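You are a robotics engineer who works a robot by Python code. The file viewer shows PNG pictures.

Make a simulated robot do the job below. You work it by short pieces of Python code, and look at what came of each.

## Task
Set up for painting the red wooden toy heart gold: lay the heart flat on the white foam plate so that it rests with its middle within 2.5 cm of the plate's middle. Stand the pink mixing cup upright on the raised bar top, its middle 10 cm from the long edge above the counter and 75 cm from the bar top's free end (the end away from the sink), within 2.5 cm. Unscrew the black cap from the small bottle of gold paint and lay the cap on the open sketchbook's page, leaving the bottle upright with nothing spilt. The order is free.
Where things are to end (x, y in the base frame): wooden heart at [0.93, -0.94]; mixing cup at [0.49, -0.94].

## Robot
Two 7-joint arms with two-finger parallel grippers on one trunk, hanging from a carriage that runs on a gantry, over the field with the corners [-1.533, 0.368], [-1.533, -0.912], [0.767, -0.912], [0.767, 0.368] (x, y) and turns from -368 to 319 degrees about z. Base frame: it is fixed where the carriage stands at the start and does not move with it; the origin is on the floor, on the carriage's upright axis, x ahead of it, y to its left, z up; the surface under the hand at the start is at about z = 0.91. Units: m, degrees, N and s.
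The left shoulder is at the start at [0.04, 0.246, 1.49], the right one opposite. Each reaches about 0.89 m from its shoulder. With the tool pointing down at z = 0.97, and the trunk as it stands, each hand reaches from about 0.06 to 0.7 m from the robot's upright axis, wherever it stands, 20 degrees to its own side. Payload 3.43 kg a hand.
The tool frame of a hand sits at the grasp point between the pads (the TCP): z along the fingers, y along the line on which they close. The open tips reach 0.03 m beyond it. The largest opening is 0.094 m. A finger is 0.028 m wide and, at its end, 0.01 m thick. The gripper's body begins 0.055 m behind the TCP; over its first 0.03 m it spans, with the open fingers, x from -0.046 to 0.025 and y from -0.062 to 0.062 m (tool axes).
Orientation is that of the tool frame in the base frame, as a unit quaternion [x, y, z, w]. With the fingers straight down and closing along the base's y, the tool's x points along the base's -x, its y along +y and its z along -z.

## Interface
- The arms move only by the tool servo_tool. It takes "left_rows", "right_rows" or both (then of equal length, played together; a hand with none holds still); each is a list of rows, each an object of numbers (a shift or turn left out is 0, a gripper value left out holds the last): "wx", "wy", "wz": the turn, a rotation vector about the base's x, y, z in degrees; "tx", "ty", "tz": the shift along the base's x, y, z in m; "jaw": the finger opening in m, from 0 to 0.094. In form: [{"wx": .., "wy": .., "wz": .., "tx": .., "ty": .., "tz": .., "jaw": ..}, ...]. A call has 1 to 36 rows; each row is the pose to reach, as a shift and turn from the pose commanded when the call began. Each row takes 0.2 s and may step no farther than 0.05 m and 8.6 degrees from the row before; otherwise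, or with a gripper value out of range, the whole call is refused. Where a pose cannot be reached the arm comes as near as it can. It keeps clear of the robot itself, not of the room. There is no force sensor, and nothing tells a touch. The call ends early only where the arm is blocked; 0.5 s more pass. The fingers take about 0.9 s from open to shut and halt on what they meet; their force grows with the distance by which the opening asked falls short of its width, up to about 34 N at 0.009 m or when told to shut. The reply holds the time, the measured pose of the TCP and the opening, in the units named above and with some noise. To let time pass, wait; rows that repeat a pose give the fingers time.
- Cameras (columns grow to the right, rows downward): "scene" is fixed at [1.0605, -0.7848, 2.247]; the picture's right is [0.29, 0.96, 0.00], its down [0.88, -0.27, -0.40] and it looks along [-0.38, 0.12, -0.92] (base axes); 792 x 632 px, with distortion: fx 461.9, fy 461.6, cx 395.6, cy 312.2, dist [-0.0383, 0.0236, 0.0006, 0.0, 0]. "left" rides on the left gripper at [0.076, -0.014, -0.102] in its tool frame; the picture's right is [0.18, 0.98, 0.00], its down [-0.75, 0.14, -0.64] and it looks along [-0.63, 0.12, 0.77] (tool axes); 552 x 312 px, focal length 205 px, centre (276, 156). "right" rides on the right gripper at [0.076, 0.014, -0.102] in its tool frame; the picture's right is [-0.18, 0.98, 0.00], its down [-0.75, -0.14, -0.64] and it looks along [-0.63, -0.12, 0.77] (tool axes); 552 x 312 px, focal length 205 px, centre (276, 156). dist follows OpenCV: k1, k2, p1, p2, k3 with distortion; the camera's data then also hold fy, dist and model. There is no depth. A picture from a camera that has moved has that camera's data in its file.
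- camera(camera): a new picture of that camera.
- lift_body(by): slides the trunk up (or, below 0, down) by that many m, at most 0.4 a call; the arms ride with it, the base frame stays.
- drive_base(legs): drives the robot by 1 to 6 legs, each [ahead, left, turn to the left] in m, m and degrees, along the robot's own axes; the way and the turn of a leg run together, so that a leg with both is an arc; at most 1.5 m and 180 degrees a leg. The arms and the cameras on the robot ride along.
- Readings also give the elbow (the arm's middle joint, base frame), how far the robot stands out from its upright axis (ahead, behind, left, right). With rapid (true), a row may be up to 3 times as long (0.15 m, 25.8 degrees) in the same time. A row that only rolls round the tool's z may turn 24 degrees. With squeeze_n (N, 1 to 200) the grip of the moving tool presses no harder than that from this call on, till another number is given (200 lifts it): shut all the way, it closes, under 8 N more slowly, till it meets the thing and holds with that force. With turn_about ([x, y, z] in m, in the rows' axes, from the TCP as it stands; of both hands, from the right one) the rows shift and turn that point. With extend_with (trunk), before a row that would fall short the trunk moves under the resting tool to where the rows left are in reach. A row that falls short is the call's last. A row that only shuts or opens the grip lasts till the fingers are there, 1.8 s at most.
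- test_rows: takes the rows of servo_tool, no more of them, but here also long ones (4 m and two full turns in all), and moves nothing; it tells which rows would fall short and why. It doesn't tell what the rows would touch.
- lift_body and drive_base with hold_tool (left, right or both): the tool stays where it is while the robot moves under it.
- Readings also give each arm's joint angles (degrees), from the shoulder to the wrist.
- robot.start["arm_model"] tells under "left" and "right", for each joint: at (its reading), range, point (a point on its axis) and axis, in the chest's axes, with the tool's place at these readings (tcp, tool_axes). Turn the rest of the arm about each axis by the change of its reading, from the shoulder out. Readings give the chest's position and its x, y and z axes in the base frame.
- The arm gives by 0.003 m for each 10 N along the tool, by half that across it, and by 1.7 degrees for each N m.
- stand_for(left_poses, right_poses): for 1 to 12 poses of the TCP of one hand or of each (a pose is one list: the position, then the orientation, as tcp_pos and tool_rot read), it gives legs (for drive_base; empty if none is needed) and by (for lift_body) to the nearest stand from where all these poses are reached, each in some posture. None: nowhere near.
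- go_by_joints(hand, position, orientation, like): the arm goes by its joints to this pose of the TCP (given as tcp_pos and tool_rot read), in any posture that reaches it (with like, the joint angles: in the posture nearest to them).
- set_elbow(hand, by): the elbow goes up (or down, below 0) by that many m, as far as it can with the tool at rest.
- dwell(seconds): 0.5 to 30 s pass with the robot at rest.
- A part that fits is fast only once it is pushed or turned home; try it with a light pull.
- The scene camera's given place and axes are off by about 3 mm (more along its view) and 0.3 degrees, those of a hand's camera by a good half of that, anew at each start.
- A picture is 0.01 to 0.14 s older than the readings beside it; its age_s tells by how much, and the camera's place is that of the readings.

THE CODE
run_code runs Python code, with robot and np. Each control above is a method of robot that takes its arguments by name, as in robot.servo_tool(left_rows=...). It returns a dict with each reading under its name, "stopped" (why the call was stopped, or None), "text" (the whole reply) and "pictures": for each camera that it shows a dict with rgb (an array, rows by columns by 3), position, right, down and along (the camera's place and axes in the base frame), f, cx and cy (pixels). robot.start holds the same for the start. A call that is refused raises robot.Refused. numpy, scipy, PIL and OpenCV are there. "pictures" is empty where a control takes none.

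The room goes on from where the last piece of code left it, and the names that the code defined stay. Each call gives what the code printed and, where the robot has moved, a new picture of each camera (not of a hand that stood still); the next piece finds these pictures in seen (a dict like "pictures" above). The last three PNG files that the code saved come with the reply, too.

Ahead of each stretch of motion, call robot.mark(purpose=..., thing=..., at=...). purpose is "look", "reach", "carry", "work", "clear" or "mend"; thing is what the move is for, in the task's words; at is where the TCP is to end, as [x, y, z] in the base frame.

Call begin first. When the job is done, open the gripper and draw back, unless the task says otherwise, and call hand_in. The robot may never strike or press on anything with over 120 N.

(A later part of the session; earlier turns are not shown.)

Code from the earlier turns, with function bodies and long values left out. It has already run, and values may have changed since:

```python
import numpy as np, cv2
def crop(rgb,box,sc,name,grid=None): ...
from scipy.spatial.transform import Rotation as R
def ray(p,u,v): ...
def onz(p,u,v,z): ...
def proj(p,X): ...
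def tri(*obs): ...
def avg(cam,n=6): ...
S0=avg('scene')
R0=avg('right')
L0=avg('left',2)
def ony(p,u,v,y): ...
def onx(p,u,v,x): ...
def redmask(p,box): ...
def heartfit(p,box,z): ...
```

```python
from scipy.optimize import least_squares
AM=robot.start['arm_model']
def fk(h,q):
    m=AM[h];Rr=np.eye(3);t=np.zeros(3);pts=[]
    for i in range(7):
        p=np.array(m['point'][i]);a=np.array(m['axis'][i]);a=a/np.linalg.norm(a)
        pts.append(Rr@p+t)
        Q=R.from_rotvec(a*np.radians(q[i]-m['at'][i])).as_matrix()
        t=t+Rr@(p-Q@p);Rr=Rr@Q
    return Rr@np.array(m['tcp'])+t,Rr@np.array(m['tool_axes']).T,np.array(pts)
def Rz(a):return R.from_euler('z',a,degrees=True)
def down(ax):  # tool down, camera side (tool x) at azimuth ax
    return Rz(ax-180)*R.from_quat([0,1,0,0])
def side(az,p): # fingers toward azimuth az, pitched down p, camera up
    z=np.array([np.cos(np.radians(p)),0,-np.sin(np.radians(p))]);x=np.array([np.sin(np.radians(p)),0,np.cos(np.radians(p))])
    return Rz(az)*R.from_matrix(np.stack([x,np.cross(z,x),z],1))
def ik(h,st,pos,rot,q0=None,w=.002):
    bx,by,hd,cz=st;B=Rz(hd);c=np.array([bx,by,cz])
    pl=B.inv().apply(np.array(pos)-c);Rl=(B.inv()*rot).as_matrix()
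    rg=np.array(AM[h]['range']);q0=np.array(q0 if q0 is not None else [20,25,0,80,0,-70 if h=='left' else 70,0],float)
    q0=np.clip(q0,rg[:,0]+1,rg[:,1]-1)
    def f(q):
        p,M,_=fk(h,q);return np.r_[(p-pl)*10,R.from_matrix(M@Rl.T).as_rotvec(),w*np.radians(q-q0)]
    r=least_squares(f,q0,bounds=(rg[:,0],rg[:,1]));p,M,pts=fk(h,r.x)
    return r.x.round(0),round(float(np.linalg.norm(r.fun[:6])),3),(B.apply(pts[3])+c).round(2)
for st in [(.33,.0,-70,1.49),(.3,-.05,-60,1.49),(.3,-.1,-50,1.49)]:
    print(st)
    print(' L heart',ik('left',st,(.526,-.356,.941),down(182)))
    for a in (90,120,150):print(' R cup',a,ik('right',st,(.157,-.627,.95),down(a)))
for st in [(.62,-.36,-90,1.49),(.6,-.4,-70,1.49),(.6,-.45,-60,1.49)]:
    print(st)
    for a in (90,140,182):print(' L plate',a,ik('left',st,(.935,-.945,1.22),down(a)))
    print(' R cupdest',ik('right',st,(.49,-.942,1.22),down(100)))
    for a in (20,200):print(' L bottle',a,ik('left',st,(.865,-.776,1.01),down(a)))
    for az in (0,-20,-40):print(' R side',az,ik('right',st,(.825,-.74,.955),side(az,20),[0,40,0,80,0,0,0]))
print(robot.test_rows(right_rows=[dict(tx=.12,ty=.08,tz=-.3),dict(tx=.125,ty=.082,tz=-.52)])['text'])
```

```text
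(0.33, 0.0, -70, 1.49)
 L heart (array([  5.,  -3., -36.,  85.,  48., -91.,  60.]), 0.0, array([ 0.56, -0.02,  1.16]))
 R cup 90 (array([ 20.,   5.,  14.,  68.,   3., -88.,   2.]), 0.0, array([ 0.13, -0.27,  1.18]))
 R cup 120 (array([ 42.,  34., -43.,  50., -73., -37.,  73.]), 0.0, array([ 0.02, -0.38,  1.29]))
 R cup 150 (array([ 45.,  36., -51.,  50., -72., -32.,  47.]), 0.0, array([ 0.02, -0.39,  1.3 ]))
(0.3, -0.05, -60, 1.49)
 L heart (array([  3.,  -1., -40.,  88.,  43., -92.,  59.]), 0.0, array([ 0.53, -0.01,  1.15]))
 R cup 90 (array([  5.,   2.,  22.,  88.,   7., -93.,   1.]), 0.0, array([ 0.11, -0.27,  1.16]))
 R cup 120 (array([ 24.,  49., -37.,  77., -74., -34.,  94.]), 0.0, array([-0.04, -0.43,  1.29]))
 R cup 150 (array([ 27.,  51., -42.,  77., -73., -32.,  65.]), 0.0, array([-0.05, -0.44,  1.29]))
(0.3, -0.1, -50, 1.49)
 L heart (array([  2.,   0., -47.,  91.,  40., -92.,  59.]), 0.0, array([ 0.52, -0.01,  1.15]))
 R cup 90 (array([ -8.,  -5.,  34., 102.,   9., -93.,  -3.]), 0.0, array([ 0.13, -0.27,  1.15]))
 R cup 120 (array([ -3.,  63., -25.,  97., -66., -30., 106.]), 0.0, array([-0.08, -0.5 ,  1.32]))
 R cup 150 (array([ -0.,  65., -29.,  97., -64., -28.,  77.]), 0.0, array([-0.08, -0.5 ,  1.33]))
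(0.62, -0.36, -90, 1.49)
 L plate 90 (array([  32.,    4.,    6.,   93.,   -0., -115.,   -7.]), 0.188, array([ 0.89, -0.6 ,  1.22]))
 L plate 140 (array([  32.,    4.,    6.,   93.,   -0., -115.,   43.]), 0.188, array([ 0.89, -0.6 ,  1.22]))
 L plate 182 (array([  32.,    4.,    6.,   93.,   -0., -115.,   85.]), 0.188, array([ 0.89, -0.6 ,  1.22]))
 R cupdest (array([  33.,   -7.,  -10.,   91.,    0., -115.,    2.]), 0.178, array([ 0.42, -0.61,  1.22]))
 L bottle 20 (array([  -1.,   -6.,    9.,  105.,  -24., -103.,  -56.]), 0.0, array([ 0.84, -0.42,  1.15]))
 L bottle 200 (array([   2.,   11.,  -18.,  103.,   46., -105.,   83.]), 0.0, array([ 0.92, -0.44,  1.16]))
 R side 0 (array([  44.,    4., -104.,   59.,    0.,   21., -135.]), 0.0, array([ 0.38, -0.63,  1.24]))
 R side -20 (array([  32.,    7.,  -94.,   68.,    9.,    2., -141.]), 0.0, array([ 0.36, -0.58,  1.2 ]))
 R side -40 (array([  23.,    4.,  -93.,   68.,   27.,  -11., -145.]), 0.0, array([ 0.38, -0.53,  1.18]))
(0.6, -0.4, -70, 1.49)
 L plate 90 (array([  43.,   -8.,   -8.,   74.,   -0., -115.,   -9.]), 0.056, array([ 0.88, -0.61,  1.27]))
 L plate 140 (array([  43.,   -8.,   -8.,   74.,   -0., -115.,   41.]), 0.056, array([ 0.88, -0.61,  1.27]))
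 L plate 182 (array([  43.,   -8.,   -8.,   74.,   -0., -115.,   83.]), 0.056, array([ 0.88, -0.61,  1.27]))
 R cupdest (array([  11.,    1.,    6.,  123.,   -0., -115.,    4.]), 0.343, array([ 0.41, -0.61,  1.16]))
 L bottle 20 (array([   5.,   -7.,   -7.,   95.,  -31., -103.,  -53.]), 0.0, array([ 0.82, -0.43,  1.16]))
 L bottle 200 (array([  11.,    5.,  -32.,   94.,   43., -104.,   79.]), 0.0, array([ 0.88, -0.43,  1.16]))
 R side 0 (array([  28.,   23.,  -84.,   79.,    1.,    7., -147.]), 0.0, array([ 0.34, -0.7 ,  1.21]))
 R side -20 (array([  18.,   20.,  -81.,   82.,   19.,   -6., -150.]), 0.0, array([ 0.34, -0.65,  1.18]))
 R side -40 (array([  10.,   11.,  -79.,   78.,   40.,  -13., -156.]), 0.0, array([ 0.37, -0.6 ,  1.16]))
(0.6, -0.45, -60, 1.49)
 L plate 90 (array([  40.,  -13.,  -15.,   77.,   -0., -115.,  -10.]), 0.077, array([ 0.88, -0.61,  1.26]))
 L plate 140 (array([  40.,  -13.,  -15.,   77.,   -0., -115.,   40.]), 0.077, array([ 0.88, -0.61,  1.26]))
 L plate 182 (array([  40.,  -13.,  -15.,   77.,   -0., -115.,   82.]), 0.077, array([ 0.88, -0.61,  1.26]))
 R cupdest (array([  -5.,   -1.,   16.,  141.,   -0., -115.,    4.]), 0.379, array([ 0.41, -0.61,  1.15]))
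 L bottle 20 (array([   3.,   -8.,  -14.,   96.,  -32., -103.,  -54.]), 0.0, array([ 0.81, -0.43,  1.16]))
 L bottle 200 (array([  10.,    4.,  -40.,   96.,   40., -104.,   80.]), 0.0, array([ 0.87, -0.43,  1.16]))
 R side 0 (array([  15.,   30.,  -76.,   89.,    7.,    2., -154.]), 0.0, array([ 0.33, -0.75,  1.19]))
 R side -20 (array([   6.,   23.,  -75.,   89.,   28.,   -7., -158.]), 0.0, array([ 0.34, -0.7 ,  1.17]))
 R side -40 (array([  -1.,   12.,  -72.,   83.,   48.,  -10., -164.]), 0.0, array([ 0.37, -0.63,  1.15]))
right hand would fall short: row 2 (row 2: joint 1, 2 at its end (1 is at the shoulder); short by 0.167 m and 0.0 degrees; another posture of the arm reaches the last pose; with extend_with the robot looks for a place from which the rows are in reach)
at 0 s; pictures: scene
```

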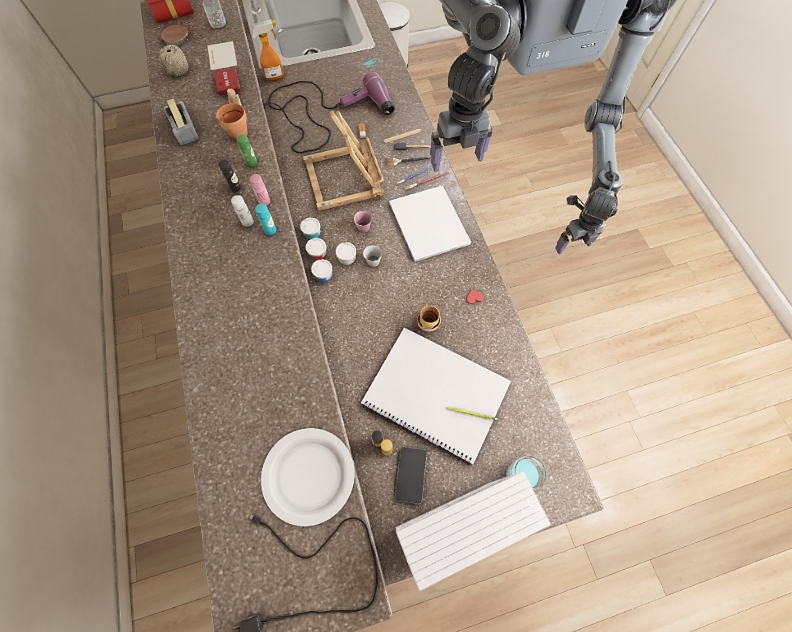

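```python
rng=np.random.default_rng(0)
def fam(h,st,pos,rot,n=40,show=True):
    rg=np.array(AM[h]['range']);out=[]
    for _ in range(n):
        q,e,el=ik(h,st,pos,rot,rng.uniform(rg[:,0],rg[:,1]),w=.001)
        if e<.004: out.append((min(np.minimum(q-rg[:,0],rg[:,1]-q)),q,el))
    out.sort(key=lambda o:o[2][2]);res=[]
    for o in out:
        if all(np.abs(o[1]-r[1]).max()>20 for r in res):res.append(o)
    if show:
        for o in res:print('    ',o[0],o[1].astype(int),o[2])
    return res
A=(.3,-.05,-60,1.49);B=(.62,-.32,-80,1.53)
print('R cup');fam('right',A,(.157,-.627,.95),down(105))
print('R cupdest');fam('right',B,(.49,-.942,1.22),down(105))
print('L heart');fam('left',A,(.526,-.356,.941),down(182))
print('L plate');fam('left',B,(.935,-.945,1.22),down(140))
C=(.62,-.36,-80,1.49)
print('R side');fam('right',C,(.825,-.74,.955),side(-20,20))
print('L bottle');fam('left',C,(.865,-.776,1.01),down(20))
```

```text
R cup
     22.0 [  7   4  14  84  42 -93 -41] [ 0.12 -0.28  1.16]
     9.0 [ 13   4  11  77  75 -91 -72] [ 0.14 -0.31  1.17]
     14.0 [ 11   6  34  78 -70 -92  50] [ 0.11 -0.31  1.17]
     2.0 [ 16  40 -16  74 -82 -47 101] [-0.02 -0.4   1.24]
     18.0 [ 38  55 -62  79 -66 -23 117] [-0.05 -0.46  1.33]
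     28.0 [ 59  57 -95  82 -56 -12 127] [-0.04 -0.5   1.38]
     0.0 [  88    0  147   86   33    2 -162] [ 0.26 -0.51  1.45]
     0.0 [  88   46 -147   86  -32    2  147] [ 0.03 -0.54  1.46]
R cupdest
     0.0 [ 88  30 -95  68 -84   1 124] [ 0.3  -0.73  1.52]
     17.0 [ 102   26 -123   74  -67   18  134] [ 0.31 -0.73  1.58]
     0.0 [ 111  -23  140   78   52   27 -151] [ 0.55 -0.68  1.62]
     0.0 [ 114   18 -147   80  -44   30  148] [ 0.35 -0.72  1.64]
L heart
     23.0 [  0   0 -29  91 -10 -92 101] [0.53 0.   1.15]
     23.0 [  2   0 -37  90  28 -92  71] [ 0.53 -0.    1.15]
     21.0 [  4  -2 -42  86  54 -92  50] [ 0.53 -0.02  1.15]
     20.0 [  3  -3 -21  87 -50 -92 133] [ 0.53 -0.02  1.15]
     0.0 [  8  -8 -41  79  84 -89  20] [ 0.51 -0.06  1.16]
     15.0 [  56   16  -96   83  -69  -30 -145] [ 0.72 -0.17  1.3 ]
     1.0 [  87   -5 -146   89  -34   -3 -114] [ 0.66 -0.27  1.44]
L plate
     8.0 [  49   -3   -5   58    7 -107   39] [ 0.9  -0.59  1.33]
     7.0 [  52   -5    9   53  -36 -108   72] [ 0.9  -0.6   1.35]
     7.0 [  52   -2  -14   53   34 -108   17] [ 0.9  -0.6   1.35]
     9.0 [  59   -3   15   40  -63 -106   97] [ 0.91 -0.62  1.38]
     5.0 [ 72 -11   3  17  79 -84 -29] [ 0.86 -0.65  1.46]
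     3.0 [ 86  -1 135   5  79  44 -60] [ 0.95 -0.64  1.48]
     2.0 [ 81 -11  29   4  79 -59 -31] [ 0.88 -0.66  1.5 ]
     5.0 [  89    0 -121   18  -79   29  151] [ 0.9  -0.65  1.51]
     0.0 [  98    5 -137   40  -62   39  172] [ 0.94 -0.65  1.55]
R side
     0.0 [ -1   0 -33  74 -25  -5 172] [ 0.41 -0.46  1.15]
     0.0 [   7    9  -52   75  -12   -1 -172] [ 0.37 -0.51  1.16]
     8.0 [ -7 -15 -10  71 -40 -15 151] [ 0.47 -0.42  1.16]
     17.0 [  19   15  -73   75    3    0 -155] [ 0.35 -0.57  1.18]
     35.0 [  32   16  -96   74   18   -3 -137] [ 0.35 -0.63  1.21]
     15.0 [  52    7 -132   71   39  -14 -110] [ 0.41 -0.7   1.26]
L bottle
     13.0 [   5   -3   -6   97  -12 -102  -62] [ 0.86 -0.42  1.16]
     11.0 [   9    6  -25   95   42 -104  -97] [ 0.91 -0.43  1.16]
     0.0 [ 51  31 -71  86 -84 -32  58] [ 1.06 -0.57  1.31]
     15.0 [  70   32 -100   90  -69  -17   66] [ 1.07 -0.61  1.38]
     20.0 [  87   25 -127   93  -52   -5   77] [ 1.05 -0.65  1.46]
at 0 s; pictures: none, as the robot has not moved
```

```python
def ikm(h,st,pos,rot,q0):
    # IK preferring distance from joint limits
    bx,by,hd,cz=st;B=Rz(hd);c=np.array([bx,by,cz])
    pl=B.inv().apply(np.array(pos)-c);Rl=(B.inv()*rot).as_matrix()
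    rg=np.array(AM[h]['range']);q0=np.clip(np.array(q0,float),rg[:,0]+1,rg[:,1]-1)
    def f(q):
        p,M,_=fk(h,q);m=np.minimum(q-rg[:,0],rg[:,1]-q)
        return np.r_[(p-pl)*10,R.from_matrix(M@Rl.T).as_rotvec(),.001*np.radians(q-q0),.02*np.radians(np.maximum(0,18-m))]
    r=least_squares(f,q0,bounds=(rg[:,0],rg[:,1]),max_nfev=30);p,M,pts=fk(h,r.x);q=r.x
    return q.round(0).astype(int),round(float(np.linalg.norm(r.fun[:6])),3),(B.apply(pts[3])+c).round(2),round(min(np.minimum(q-rg[:,0],rg[:,1]-q)))
A=(.3,.035,-60,1.49)
print('R cup',ikm('right',A,(.157,-.627,.95),down(240),[59,57,-95,82,-56,-12,0]))
print('R cup pre',ikm('right',A,(.157,-.627,1.08),down(240),[59,57,-95,82,-56,-12,0]))
print('R cup up',ikm('right',A,(.157,-.627,1.27),down(240),[89,57,-115,82,-56,-12,0]))
for st in [(.6,-.33,-80,1.54),(.57,-.38,-70,1.54),(.62,-.31,-90,1.54)]:
    print(st)
    print(' L plate',ikm('left',st,(.935,-.945,1.215),down(140),[49,-3,-5,58,7,-107,39]))
    print(' L plate up',ikm('left',st,(.935,-.945,1.26),down(140),[49,-3,-5,58,7,-107,39]))
    print(' L back',ikm('left',st,(.87,-.75,1.26),down(140),[49,-3,-5,58,7,-107,39]))
    print(' L bottle',ikm('left',st,(.865,-.776,1.01),down(20),[5,-3,-6,97,-12,-102,-62]))
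    print(' L bottle up',ikm('left',st,(.865,-.776,1.11),down(20),[5,-3,-6,97,-12,-102,-62]))
    print(' R dest',ikm('right',st,(.49,-.942,1.22),down(240),[102,26,-123,74,-67,18,0]))
    print(' R side',ikm('right',st,(.825,-.74,.955),side(-20,20),[32,16,-96,74,18,-3,-137]))
print(robot.stand_for(left_poses=[[.935,-.945,1.22,*down(140).as_quat()],[.865,-.776,1.01,*down(20).as_quat()]],right_poses=[[.49,-.942,1.22,*down(240).as_quat()],[.825,-.74,.955,*side(-20,20).as_quat()]])['text'])
```

```text
R cup (array([ 63,  47, -97,  57, -57,  -1, -19]), 0.0, array([ 0.02, -0.43,  1.37]), 27)
R cup pre (array([ 77,  58, -97,  76, -71,  -2, -12]), 0.0, array([-0.03, -0.43,  1.44]), 13)
R cup up (array([ 125,   56, -135,   89,  -76,   19,   -2]), 0.0, array([-0.03, -0.42,  1.59]), 8)
(0.6, -0.33, -80, 1.54)
 L plate (array([  47,   -1,   -2,   60,    2, -107,   40]), 0.0, array([ 0.89, -0.59,  1.33]), 8)
 L plate up (array([  49,   -2,   -2,   63,    1, -112,   42]), 0.0, array([ 0.89, -0.6 ,  1.34]), 3)
 L back (array([   9,   -1,   -7,  124,    0, -115,   47]), 0.323, array([ 0.85, -0.41,  1.21]), 0)
 L bottle (array([ 10,  -2,  -5,  83, -12, -93, -63]), 0.0, array([ 0.85, -0.42,  1.21]), 21)
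 L bottle up (array([  11,   -2,   -7,   97,   -1, -109,  -71]), 0.0, array([ 0.85, -0.42,  1.21]), 6)
 R dest (array([ 101,   25, -122,   76,  -66,   17,    1]), 0.0, array([ 0.3 , -0.74,  1.59]), 18)
 R side (array([  30,    5,  -92,   52,   16,    9, -137]), 0.0, array([ 0.39, -0.58,  1.25]), 28)
(0.57, -0.38, -70, 1.54)
 L plate (array([  47,   -6,   -8,   60,    6, -107,   34]), 0.0, array([ 0.87, -0.6 ,  1.33]), 8)
 L plate up (array([  49,   -6,   -8,   63,    4, -112,   36]), 0.0, array([ 0.87, -0.61,  1.34]), 3)
 L back (array([   8,   -2,  -12,  125,    0, -115,   42]), 0.326, array([ 0.83, -0.41,  1.21]), 0)
 L bottle (array([  9,  -2, -10,  84, -14, -93, -65]), 0.0, array([ 0.82, -0.42,  1.21]), 21)
 L bottle up (array([  10,   -3,  -13,   98,   -2, -109,  -75]), 0.0, array([ 0.82, -0.43,  1.21]), 6)
 R dest (array([ 106,   41, -123,   99,  -66,    8,   16]), 0.0, array([ 0.25, -0.82,  1.6 ]), 18)
 R side (array([  26,   10,  -93,   61,   26,    0, -137]), 0.0, array([ 0.37, -0.65,  1.23]), 33)
(0.62, -0.31, -90, 1.54)
 L plate (array([  42,    5,    5,   68,    1, -110,   43]), 0.0, array([ 0.9 , -0.6 ,  1.31]), 5)
 L plate up (array([  44,    5,    5,   72,    0, -115,   43]), 0.023, array([ 0.9 , -0.61,  1.32]), 0)
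 L back (array([   5,    0,    1,  129,    0, -115,   49]), 0.337, array([ 0.87, -0.41,  1.2 ]), 0)
 L bottle (array([  6,   0,   2,  88, -10, -94, -62]), 0.0, array([ 0.86, -0.41,  1.21]), 21)
 L bottle up (array([   8,    0,    0,  102,   -1, -110,  -69]), 0.0, array([ 0.86, -0.43,  1.21]), 5)
 R dest (array([  98,    6, -125,   53,  -66,   27,  -10]), 0.0, array([ 0.36, -0.69,  1.57]), 18)
 R side (array([  32,   -4,  -93,   41,    8,   18, -139]), 0.0, array([ 0.43, -0.53,  1.26]), 19)
legs: [[0.6, -0.525, 0.0], [0.0, 0.0, -60.0]]
by: 0.0
at 0 s; pictures: scene
```

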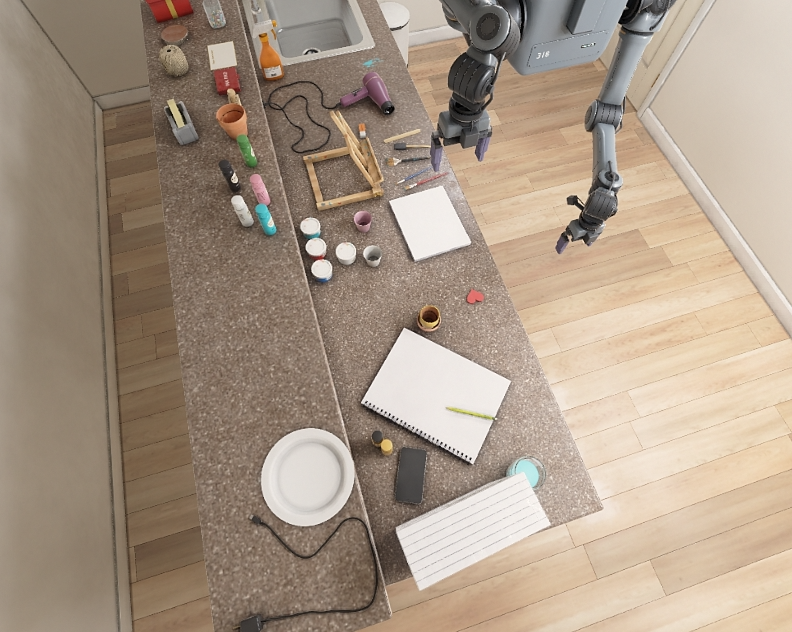

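```python
def leg(cur,tgt):
    th=np.radians(tgt[2]-cur[2]);d=Rz(-cur[2]).apply([tgt[0]-cur[0],tgt[1]-cur[1],0])
    k=1 if abs(th)<1e-6 else (th/2)/np.sin(th/2)
    v=Rz(-np.degrees(th)/2).apply(d)*k
    return [float(v[0]),float(v[1]),float(tgt[2]-cur[2])]
ST=dict(robot.start)
def show(r):
    global ST
    ST=r
    print('stopped',r['stopped'],'t',r['time_s'],'base',r.get('robot x, y, heading'),'chest',r.get('chest position'))
    for h in('left','right'):
        M=R.from_quat(r[h+'_tool_rot']).as_matrix()
        print(h,r[h+'_tcp_pos'],'z',M[:,2].round(3),'xaz',round(np.degrees(np.arctan2(M[1,0],M[0,0])),1),'jaw',r[h+'_opening'],'q',r[h+'_joint angles'],'el',r[h+'_elbow'])
robot.mark(purpose='reach',thing='red wooden heart',at=[.526,-.356,.941])
r=robot.drive_base(legs=[leg((0,0,0),(.295,.04,-60))]);show(r);print(r['text'])
```

```text
stopped None t 3.3 base [0.2914, 0.0333, -61.7] chest [0.2921, 0.0325, 1.4902]
left [0.5127, -0.3754, 1.0007] z [ 0.  0. -1.] xaz 118.4 jaw 0.0941 q [14.5, -9.2, -25.1, 80.1, -15.4, -97.4, 41.8] el [0.5213, -0.0145, 1.177]
right [0.0978, -0.5274, 1.4629] z [ 0.002 -0.001 -1.   ] xaz 118.4 jaw 0.0942 q [-6.5, 137.3, 12.2, 107.1, -74.6, 45.0, 121.8] el [-0.0731, -0.2782, 1.7373]
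time_s: 3.3
left_tcp_pos: [0.5127, -0.3754, 1.0007]
left_tool_rot: [0.512, 0.859, 0.0, 0.0]
left_opening: 0.0941
left_joint angles: [14.5, -9.2, -25.1, 80.1, -15.4, -97.4, 41.8]
left_elbow: [0.5213, -0.0145, 1.177]
right_tcp_pos: [0.0978, -0.5274, 1.4629]
right_tool_rot: [0.512, 0.859, 0.0, 0.001]
right_opening: 0.0942
right_joint angles: [-6.5, 137.3, 12.2, 107.1, -74.6, 45.0, 121.8]
right_elbow: [-0.0731, -0.2782, 1.7373]
trunk travel left (down, up): [-0.723, 0.058]
robot x, y, heading: [0.2914, 0.0333, -61.7]
stands out: [0.518, 0.094, 0.312, 0.552]
chest position: [0.2921, 0.0325, 1.4902]
chest axes: [[0.4753, -0.8798, 0.0001], [0.8798, 0.4753, 0.0], [-0.0001, 0.0, 1.0]]
at 3 s; pictures: scene, right, left
```

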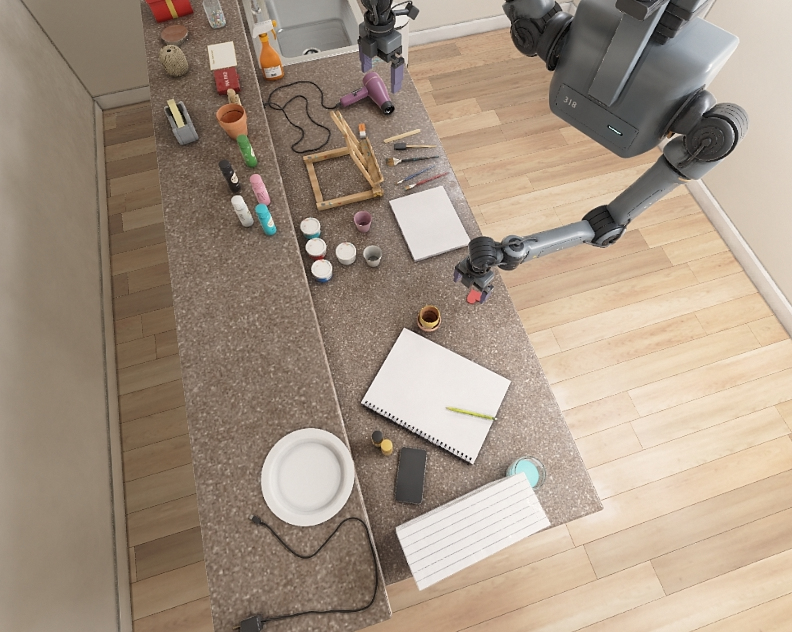

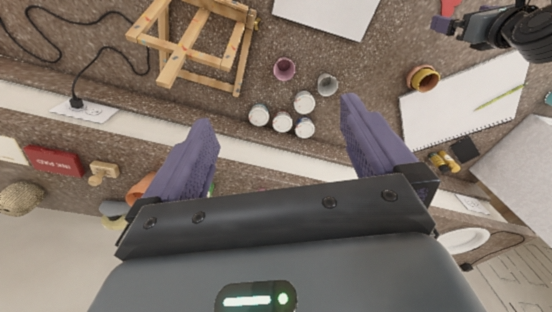

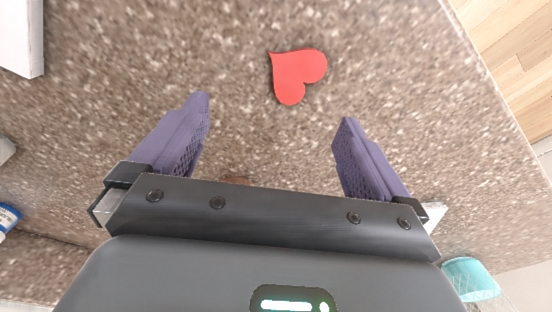

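```python
R1=avg('right');L1=avg('left',4)
W=heartfit(L1,(258,38,338,115),.913)
print('tip',tri((S0,472,288.5),(R0,309.7,51.5),(L1,269,53)))
crop(L1['rgb'],(255,35,345,115),11,'a.png',10)
crop(R1['rgb'],(120,0,350,145),5,'b.png',10)
crop(R1['rgb'],(395,100,552,280),6,'c.png',10)
```

```text
centroid [ 0.5182 -0.3531] bbox [ 0.4881 -0.3817] [ 0.5382 -0.3249]
70 0.0546 [ 0.5236 -0.3532] 80.0
75 0.0552 [ 0.5237 -0.3532] 82.5
80 0.056 [ 0.5239 -0.3533] 85.4
85 0.0566 [ 0.5239 -0.3532] 88.5
90 0.0568 [ 0.5238 -0.3533] 90.6
95 0.0567 [ 0.5238 -0.3533] 92.8
100 0.0563 [ 0.5234 -0.3534] 95.8
105 0.0555 [ 0.5234 -0.3534] 98.7
110 0.055 [ 0.5231 -0.3534] 101.4
115 0.0544 [ 0.5227 -0.3536] 104.4
120 0.0535 [ 0.5228 -0.3536] 107.4
tip (array([ 0.4903, -0.3532,  0.9107]), [0.0007, 0.0012, 0.0018])
at 3 s; pictures: a.png, b.png, c.png
```

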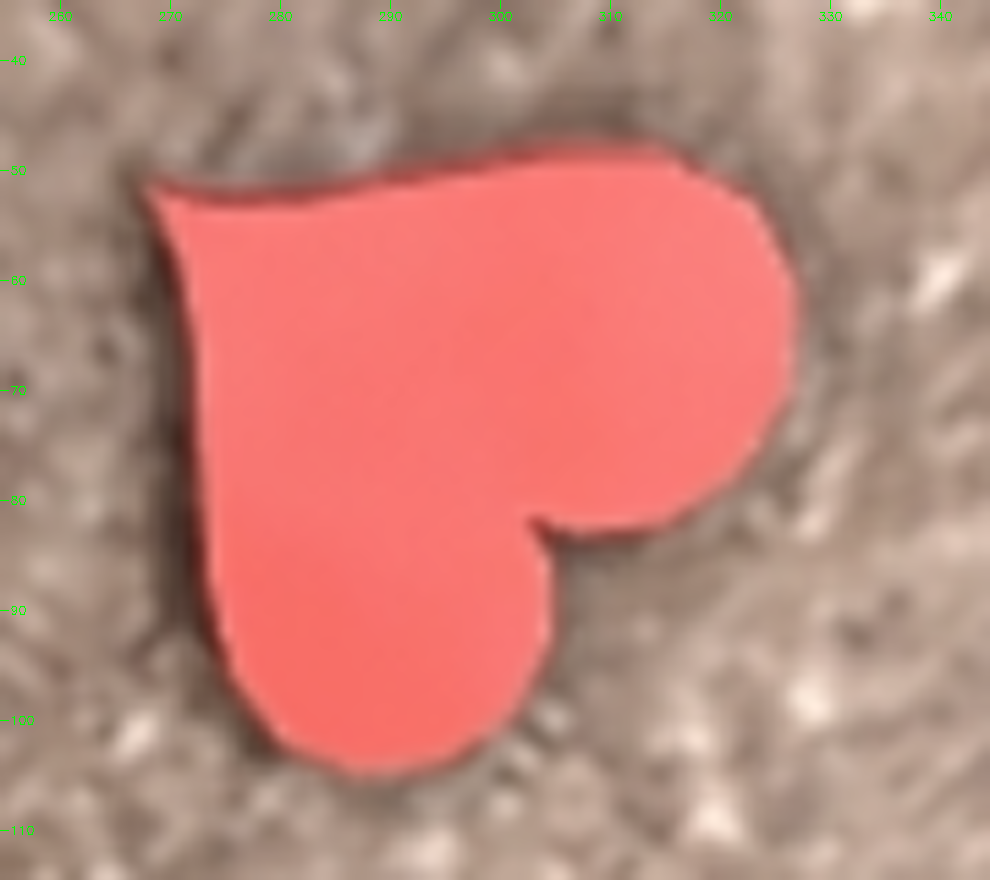

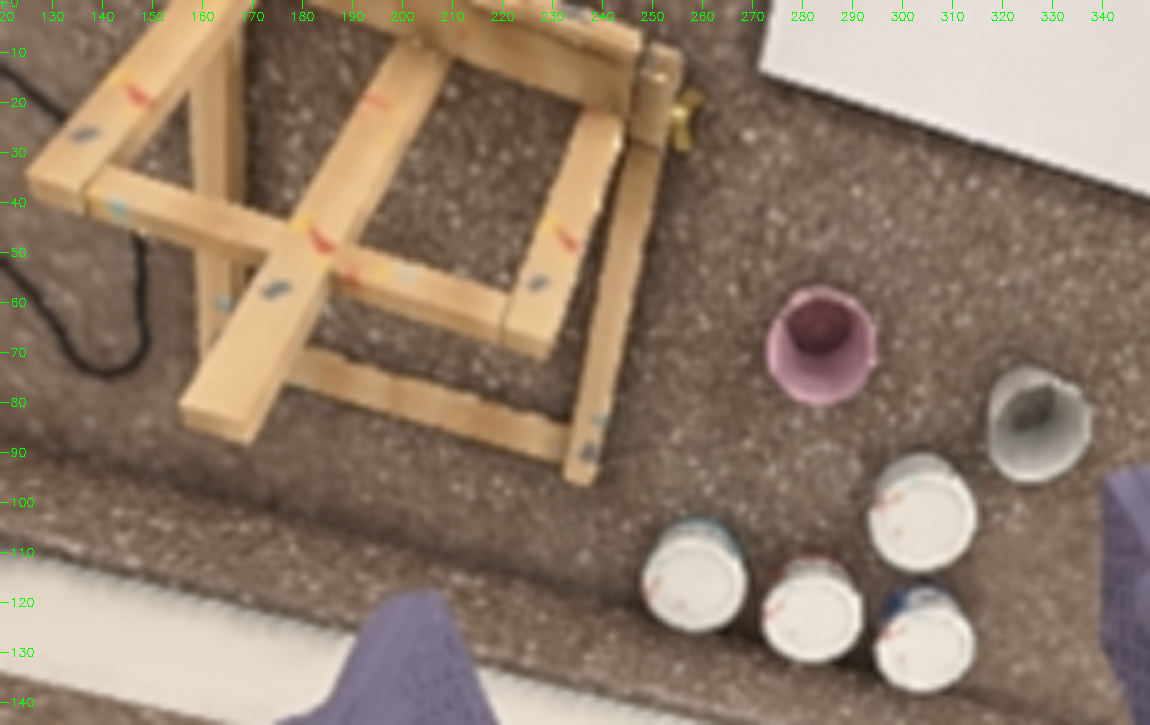

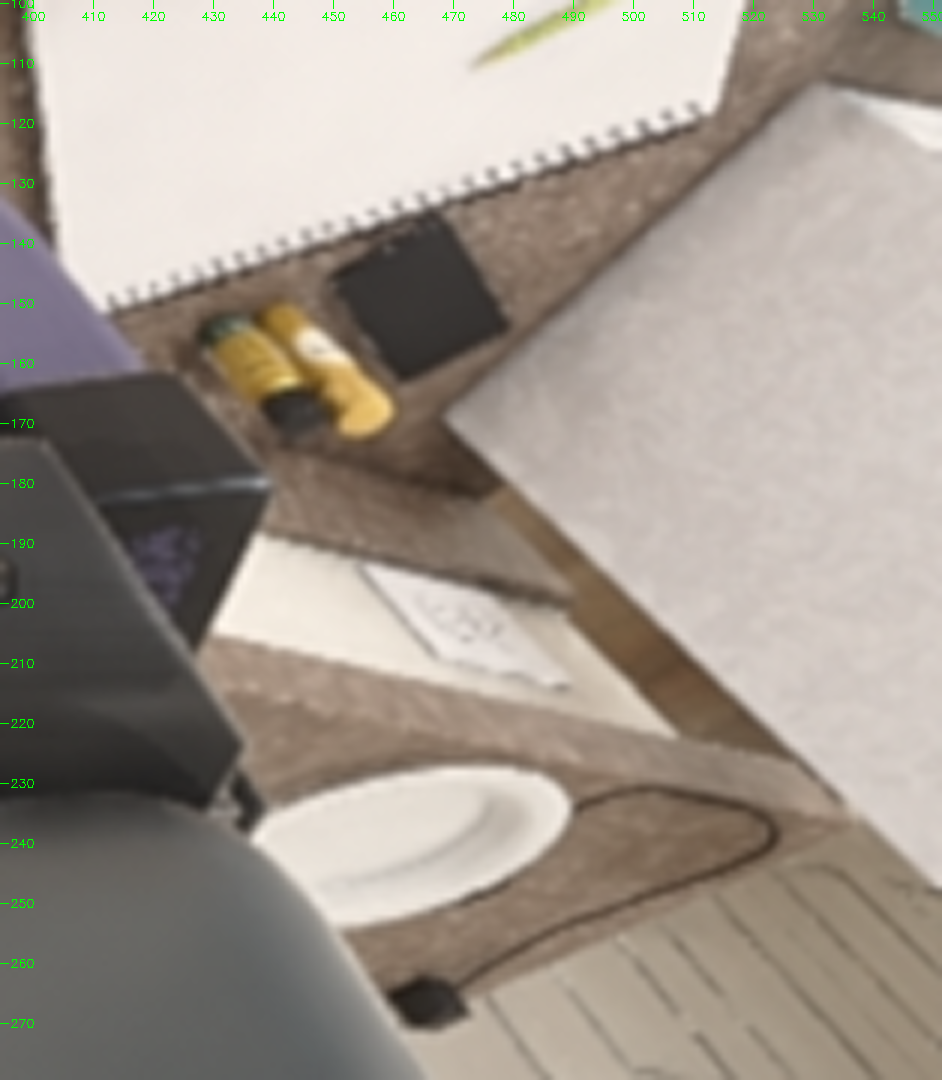

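```python
print('mast',tri((S0,334,112),(R1,163,84)),'leg top',tri((S0,346,136),(R1,225,67)))
o,d=ray(R1,225,67)
for z in(1.1,1.15,1.2,1.25):X=onz(R1,225,67,z);print(X.round(3),proj(S0,X).round(1))
print('cup rim',tri((S0,362,217.7),(R1,283.6,68.7)),'base',onz(R1,283.3,64.3,.912))
c=tri((S0,362,217.7),(R1,283.6,68.7))[0];print('dia',np.linalg.norm(onz(R1,272.8,68.7,c[2])-onz(R1,294.4,68.7,c[2])))
print('box base',onz(R1,468.5,168.5,.91),onz(R1,531,113,.91))
for z in(1.2,1.3,1.35,1.4):print(z,[onz(S0,u,v,z).round(3) for u,v in((395.5,528),(524,472),(550,525),(420,590))],proj(R1,onz(S0,395.5,528,z)))
print('black cap',tri((S0,376.7,435.3),(R1,444.7,169),(R0,214.5,180)),'gold',tri((S0,386,444.6),(R1,455,169),(R0,219.8,184.5)))
print('bases',onz(R1,431.5,154.5,.91),onz(R1,441.5,152.5,.91))
print('bar edge',[onz(R1,u,v,1.181).round(3) for u,v in((440,216),(480,224))],'splash foot',onz(R1,455,177,.91),onz(R1,180,104,.91))
print('usb', tri((S0,357,517),(R1,503,231)))
crop(R1['rgb'],(420,142,470,180),20,'a.png',5)
crop(R1['rgb'],(440,60,552,260),5,'b.png',10)
```

```text
mast (array([-0.0697, -0.6391,  1.2118]), [0.0017, 0.0017]) leg top (array([ 0.013 , -0.6087,  1.1732]), [0.0168, 0.0168])
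[ 0.012 -0.619  1.1  ] [[349.9 155.7]]
[ 0.019 -0.601  1.15 ] [[354.5 144.6]]
[ 0.025 -0.584  1.2  ] [[359.4 132.8]]
[ 0.032 -0.566  1.25 ] [[364.7 120.2]]
cup rim (array([ 0.1527, -0.6256,  0.9538]), [0.0014, 0.0014]) base [ 0.1535378  -0.62409563  0.912     ]
dia 0.06195677165139672
box base [ 1.07478016 -0.7876858   0.91      ] [ 1.04746559 -0.51113087  0.91      ]
1.2 [array([ 1.087, -0.793,  1.2  ]), array([ 1.062, -0.495,  1.2  ]), array([ 1.176, -0.485,  1.2  ]), array([ 1.208, -0.779,  1.2  ])] [[532.24707597 230.03201245]]
1.3 [array([ 1.084, -0.792,  1.3  ]), array([ 1.062, -0.523,  1.3  ]), array([ 1.165, -0.514,  1.3  ]), array([ 1.194, -0.78 ,  1.3  ])] [[564.21408362 260.65959009]]
1.35 [array([ 1.083, -0.792,  1.35 ]), array([ 1.062, -0.537,  1.35 ]), array([ 1.159, -0.528,  1.35 ]), array([ 1.187, -0.78 ,  1.35 ])] [[583.45539635 279.09468436]]
1.4 [array([ 1.082, -0.791,  1.4  ]), array([ 1.062, -0.551,  1.4  ]), array([ 1.154, -0.542,  1.4  ]), array([ 1.18, -0.78,  1.4 ])] [[605.50184355 300.21737687]]
black cap (array([ 0.8642, -0.7753,  0.9975]), [0.0025, 0.0046, 0.0059]) gold (array([ 0.8934, -0.7605,  1.0013]), [0.0005, 0.0028, 0.0031])
bases [ 0.85706629 -0.77299629  0.91      ] [ 0.88819575 -0.75184133  0.91      ]
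bar edge [array([ 0.76 , -0.841,  1.181]), array([ 0.928, -0.838,  1.181])] splash foot [ 1.06296868 -0.84764058  0.91      ] [-0.14180093 -0.85519906  0.91      ]
usb (array([ 1.0463, -0.8565,  1.1808]), [0.0092, 0.0092])
at 3 s; pictures: a.png, b.png
```

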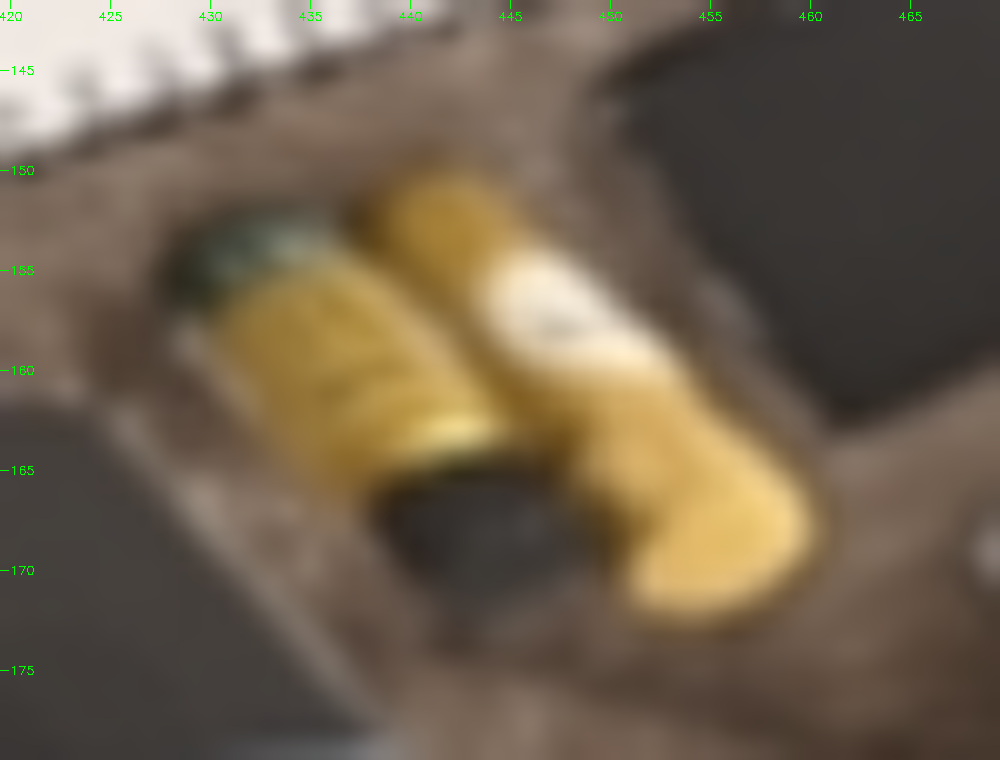

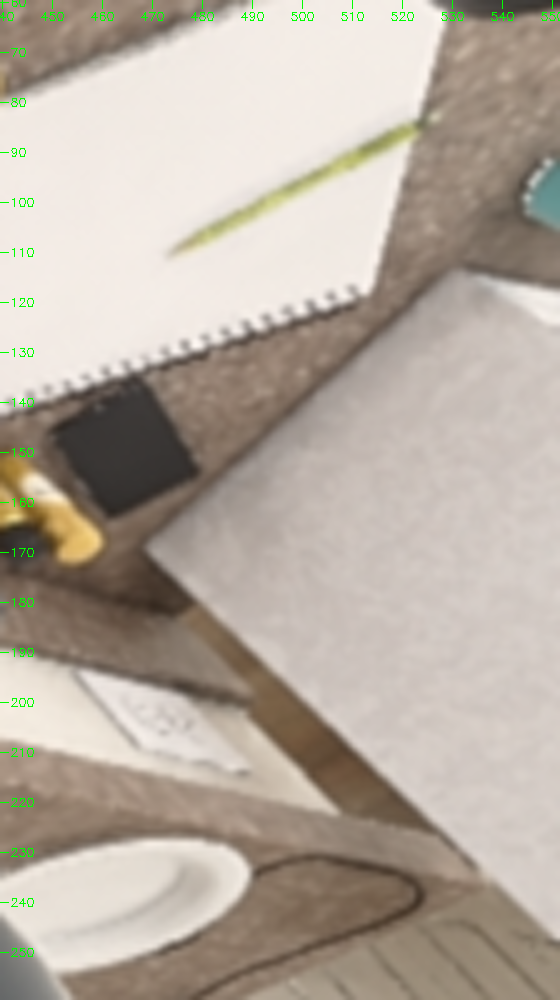

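```python
from scipy.spatial.transform import Slerp
def reading(n=5):
    rs=[robot.test_rows(left_rows=[{}]) if False else robot.camera(camera='scene') for _ in range(n)]
    out={}
    for h in('left','right'):
        out[h]=(np.mean([r[h+'_tcp_pos'] for r in rs],0),R.from_quat([r[h+'_tool_rot'] for r in rs]).mean())
    return out
CMD=reading();print({h:(v[0].round(4),v[1].as_quat().round(4)) for h,v in CMD.items()})
def path(h,wps,n,ease=True,jaw=None,smooth=0):
    """wps: list of (pos,rot); returns n absolute poses along them, eased, corners rounded"""
    P=np.array([CMD[h][0]]+[np.array(w[0],float) for w in wps]);Q=[CMD[h][1]]+[w[1] for w in wps]
    d=[max(np.linalg.norm(P[i+1]-P[i])/.05,np.degrees((Q[i+1]*Q[i].inv()).magnitude())/8.6,1e-3) for i in range(len(P)-1)]
    s=np.r_[0,np.cumsum(d)];s/=s[-1]
    t=np.arange(1,n+1)/n
    if ease:t=.6*t+.4*(3*t**2-2*t**3)
    t=np.clip(t,0,1)
    pos=np.stack([np.interp(t,s,P[:,k]) for k in range(3)],1);rot=Slerp(s,R.concatenate(Q))(t)
    for _ in range(smooth):
        E=np.vstack([P[0],pos]);pos[:-1]=.25*E[:-2]+.5*E[1:-1]+.25*E[2:]
    if jaw is None or np.isscalar(jaw): jaw=[jaw]*n
    return [(pos[i],rot[i],jaw[i]) for i in range(n)]
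def rows(h,ps):
    out=[]
    for p,q,j in ps:
        d=p-CMD[h][0];w=(q*CMD[h][1].inv()).as_rotvec(degrees=True)
        r=dict(tx=float(d[0]),ty=float(d[1]),tz=float(d[2]),wx=float(w[0]),wy=float(w[1]),wz=float(w[2]))
        if j is not None:r['jaw']=float(j)
        out.append(r)
    return out
def args(left,right):
    a={};n=max(len(left or []),len(right or []))
    for h,ps in(('left',left),('right',right)):
        if ps:a[h+'_rows']=rows(h,list(ps)+[ps[-1]]*(n-len(ps)))
    return a
def test(left=None,right=None):
    print(robot.test_rows(**args(left,right))['text'])
def go(left=None,right=None,**kw):
    r=robot.servo_tool(**args(left,right),**kw);show(r)
    for h,ps in(('left',left),('right',right)):
        if ps:
            if r['stopped']:CMD[h]=(np.array(r[h+'_tcp_pos']),R.from_quat(r[h+'_tool_rot']))
            else:CMD[h]=(ps[-1][0].copy(),ps[-1][1])
    if r['stopped']:print(r['text'])
    return r
test(left=path('left',[((.5235,-.3535,.962),down(181))],9))
for a in (120,180,240):
    print(a);test(right=path('right',[((.155,-.625,1.2),down((a+118)/2)),((.153,-.625,1.04),down(a))],20))
```

```text
Traceback (most recent call last):
  File "code11", line 9, in <module>
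    CMD=reading();print({h:(v[0].round(4),v[1].as_quat().round(4)) for h,v in CMD.items()})
  File "code11", line 7, in reading
    out[h]=(np.mean([r[h+'_tcp_pos'] for r in rs],0),R.from_quat([r[h+'_tool_rot'] for r in rs]).mean())
                     ~^^^^^^^^^^^^^^
KeyError: 'left_tcp_pos'
at 3 s; pictures: none, as the robot has not moved
```

```python
def sync(hs=('left','right')):
    for h in hs:CMD[h]=(np.array(ST[h+'_tcp_pos']),R.from_quat(ST[h+'_tool_rot']))
CMD={};sync()
def path(h,wps,n,ease=True,jaw=None,smooth=0):
    P=np.array([CMD[h][0]]+[np.array(w[0],float) for w in wps]);Q=[CMD[h][1]]+[w[1] for w in wps]
    d=[max(np.linalg.norm(P[i+1]-P[i])/.05,np.degrees((Q[i+1]*Q[i].inv()).magnitude())/8.6,1e-3) for i in range(len(P)-1)]
    s=np.r_[0,np.cumsum(d)];s/=s[-1]
    t=np.arange(1,n+1)/n
    if ease:t=.6*t+.4*(3*t**2-2*t**3)
    t=np.clip(t,0,1)
    pos=np.stack([np.interp(t,s,P[:,k]) for k in range(3)],1);rot=Slerp(s,R.concatenate(Q))(t)
    for _ in range(smooth):
        E=np.vstack([P[0],pos]);pos[:-1]=.25*E[:-2]+.5*E[1:-1]+.25*E[2:]
    if jaw is None or np.isscalar(jaw): jaw=[jaw]*n
    return [(pos[i],rot[i],jaw[i]) for i in range(n)]
def rows(h,ps):
    out=[]
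    for p,q,j in ps:
        d=p-CMD[h][0];w=(q*CMD[h][1].inv()).as_rotvec(degrees=True)
        r=dict(tx=float(d[0]),ty=float(d[1]),tz=float(d[2]),wx=float(w[0]),wy=float(w[1]),wz=float(w[2]))
        if j is not None:r['jaw']=float(j)
        out.append(r)
    return out
def args(left,right):
    a={};n=max(len(left or []),len(right or []))
    for h,ps in(('left',left),('right',right)):
        if ps:a[h+'_rows']=rows(h,list(ps)+[ps[-1]]*(n-len(ps)))
    return a
def test(left=None,right=None):
    print(robot.test_rows(**args(left,right))['text'])
def go(left=None,right=None,**kw):
    r=robot.servo_tool(**args(left,right),**kw);show(r)
    for h,ps in(('left',left),('right',right)):
        if ps:
            if r['stopped']:sync([h])
            else:CMD[h]=(ps[-1][0].copy(),ps[-1][1])
    if r['stopped']:print(r['text'])
    return r
test(left=path('left',[((.5235,-.3535,.962),down(181))],9))
for a in (120,180,240):
    print(a);test(right=path('right',[((.155,-.625,1.2),down((a+118)/2)),((.153,-.625,1.04),down(a)),((.153,-.625,.95),down(a))],22))
```

```text
every row is in reach
120
right hand would fall short: row 16, 17, 18, 19, 20, 21, 22 (row 16: joint 1, 2 at its end (1 is at the shoulder); short by 0.009 m and 0.0 degrees; another posture of the arm reaches the last pose; with extend_with the robot looks for a place from which the rows are in reach)
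180
right hand would fall short: row 16, 17, 18, 19, 20, 21, 22 (row 16: joint 1, 2 at its end (1 is at the shoulder); short by 0.009 m and 2.0 degrees; another posture of the arm reaches the last pose; with extend_with the robot looks for a place from which the rows are in reach)
240
right hand would fall short: row 17, 18, 19, 20, 21, 22 (row 17: joint 1, 2 at its end (1 is at the shoulder); short by 0.019 m and 7.0 degrees; another posture of the arm reaches the last pose; with extend_with the robot looks for a place from which the rows are in reach)
at 3 s; pictures: scene
```

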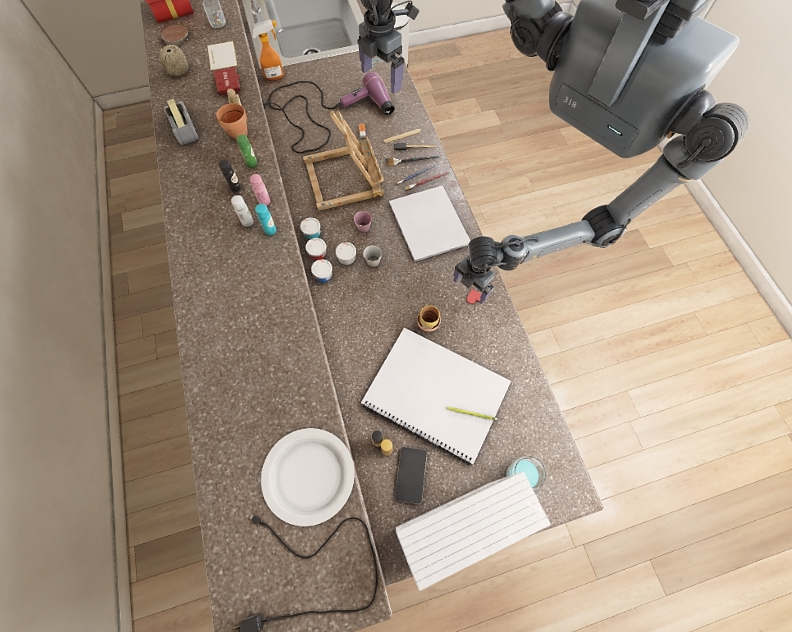

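```python
robot.mark(purpose='reach',thing='red wooden heart',at=[.5235,-.3535,.9405])
r=go(left=path('left',[((.5235,-.3535,.962),down(181))],9,jaw=.074))
L2=avg('left',4)
W=heartfit(L2,(200,30,350,150),.914)
crop(L2['rgb'],(180,20,380,170),5,'a.png',10)
```

```text
stopped None t 5.5 base [0.2917, 0.0332, -61.7] chest [0.2923, 0.0324, 1.4902]
left [0.5242, -0.3518, 0.9622] z [ 0.002  0.    -1.   ] xaz -178.9 jaw 0.074 q [11.5, -6.3, -31.4, 79.4, 14.8, -92.4, 80.0] el [0.5279, 0.0068, 1.167]
right [0.0978, -0.5274, 1.4628] z [ 0.002 -0.001 -1.   ] xaz 118.4 jaw 0.0942 q [-6.5, 137.3, 12.2, 107.1, -74.6, 45.0, 121.8] el [-0.0731, -0.2782, 1.7373]
centroid [ 0.5186 -0.352 ] bbox [ 0.4885 -0.3801] [ 0.5387 -0.3239]
70 0.0542 [ 0.524  -0.3519] 79.6
75 0.0548 [ 0.5243 -0.352 ] 82.6
80 0.0555 [ 0.5243 -0.352 ] 85.1
85 0.056 [ 0.5242 -0.352 ] 88.1
90 0.0563 [ 0.5243 -0.352 ] 90.4
95 0.0561 [ 0.5244 -0.352 ] 92.3
100 0.0556 [ 0.5243 -0.3521] 95.5
105 0.0548 [ 0.5243 -0.3521] 97.8
110 0.0543 [ 0.5242 -0.3521] 99.7
115 0.0536 [ 0.5235 -0.3524] 103.9
120 0.0526 [ 0.5233 -0.3526] 107.5
at 5 s; pictures: scene, left, a.png
```

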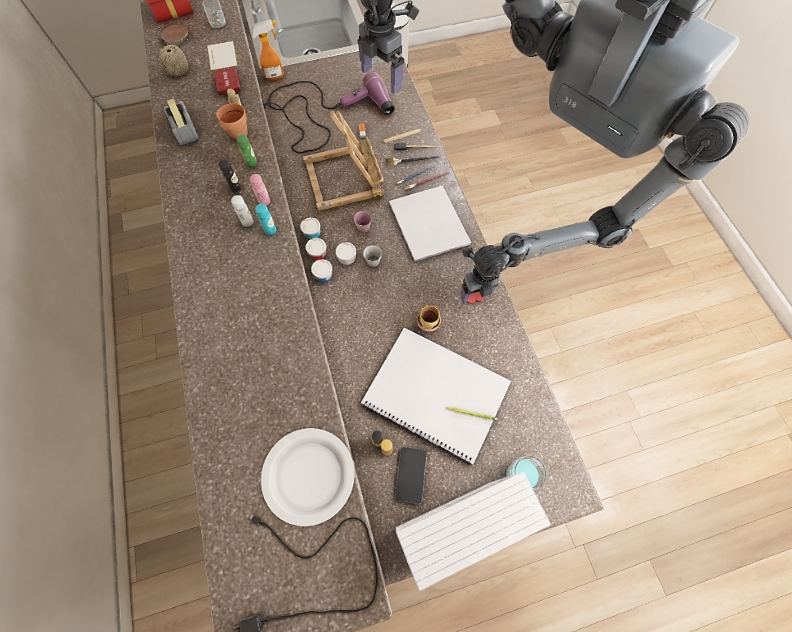

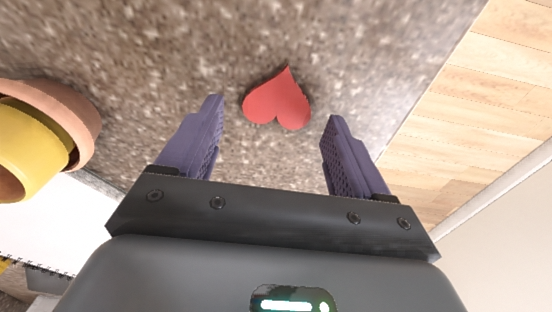

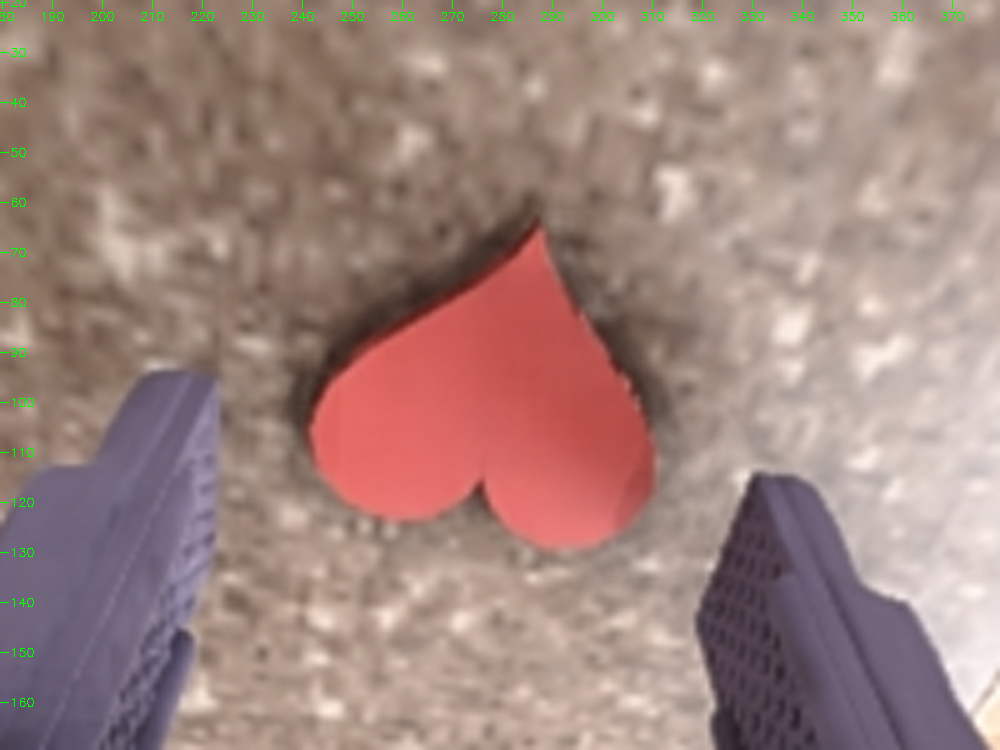

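```python
def ortho(p,x0,x1,y0,y1,z,res=.0005):
    xs=np.arange(x0,x1,res);ys=np.arange(y0,y1,res)
    X,Y=np.meshgrid(xs,ys,indexing='ij');uv=proj(p,np.stack([X.ravel(),Y.ravel(),np.full(X.size,z)],1)).reshape(*X.shape,2).astype(np.float32)
    return cv2.remap(p['rgb'],uv[...,0],uv[...,1],cv2.INTER_CUBIC)
def hp(im):
    g=cv2.cvtColor(im,cv2.COLOR_RGB2GRAY).astype(np.float32);return cv2.GaussianBlur(g,(0,0),1.5)-cv2.GaussianBlur(g,(0,0),10)
for z in np.arange(.900,.918,.002):
    a=hp(ortho(L1,.45,.49,-.41,-.29,z));b=hp(ortho(L2,.44,.50,-.42,-.28,z))
    m=cv2.matchTemplate(b,a,cv2.TM_CCOEFF_NORMED);_,v,_,l=cv2.minMaxLoc(m);print(round(z,3),round(v,3),(np.array(l)-20)*.5)
print(tri((L1,268.8,52.3),(L2,287.6,65.5)),tri((L1,302.8,82),(L2,275.8,115)))
# finger tips in tool frame
q=R.from_quat(ST['left_tool_rot']);t=np.array(ST['left_tcp_pos'])
for X in([.014,-.037,.03],[.014,.037,.03],[-.014,.037,.03],[-.014,-.037,.03]):print(X,proj(L2,t+q.apply(X)))
```

```text
0.9 0.34 [3.5 1.5]
0.902 0.336 [3. 1.]
0.904 0.332 [2.5 1. ]
0.906 0.327 [2.  0.5]
0.908 0.322 [1.5 0.5]
0.91 0.314 [1. 0.]
0.912 0.309 [0. 0.]
0.914 0.306 [-0.5 -0.5]
0.916 0.306 [-1.  -0.5]
0.918 0.298 [-1.5 -0.5]
(array([ 0.4871, -0.352 ,  0.9185]), [0.0002, 0.0002]) (array([ 0.526 , -0.3522,  0.9179]), [0.0003, 0.0003])
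[0.014, -0.037, 0.03] [[226.77341179  96.15022233]]
[0.014, 0.037, 0.03] [[330.54970317 114.40188667]]
[-0.014, 0.037, 0.03] [[318.30632908 145.03377357]]
[-0.014, -0.037, 0.03] [[225.52291325 130.53117087]]
at 5 s; pictures: none, as the robot has not moved
```

```python
r=go(left=path('left',[((.5235,-.3535,.9412),down(181))],3,jaw=.07))
def grip(h,j,**kw):
    return go(**{h:[(CMD[h][0],CMD[h][1],j)]},**kw)
r=grip('left',0,squeeze_n=16)
L3=avg('left',2);crop(L3['rgb'],(180,40,380,190),5,'a.png',10)
```

```text
stopped None t 6.3 base [0.2917, 0.0333, -61.7] chest [0.2924, 0.0325, 1.4903]
left [0.5252, -0.3517, 0.9386] z [ 0.  0. -1.] xaz -179.3 jaw 0.0699 q [11.2, -6.9, -30.4, 75.8, 14.3, -89.0, 79.1] el [0.5243, 0.0059, 1.171]
right [0.0979, -0.5273, 1.4628] z [ 0.002 -0.001 -1.   ] xaz 118.4 jaw 0.0942 q [-6.5, 137.3, 12.2, 107.1, -74.6, 45.0, 121.8] el [-0.0731, -0.2782, 1.7373]
stopped None t 8.0 base [0.2917, 0.0332, -61.7] chest [0.2923, 0.0324, 1.4902]
left [0.5248, -0.3523, 0.9403] z [-0.     0.002 -1.   ] xaz -179.1 jaw 0.0547 q [11.3, -7.1, -30.3, 75.7, 14.4, -88.9, 79.2] el [0.5227, 0.0069, 1.1666]
right [0.0979, -0.5274, 1.4628] z [ 0.002 -0.001 -1.   ] xaz 118.4 jaw 0.0942 q [-6.5, 137.3, 12.2, 107.1, -74.6, 45.0, 121.8] el [-0.0731, -0.2782, 1.7373]
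at 8 s; pictures: scene, left, a.png
```

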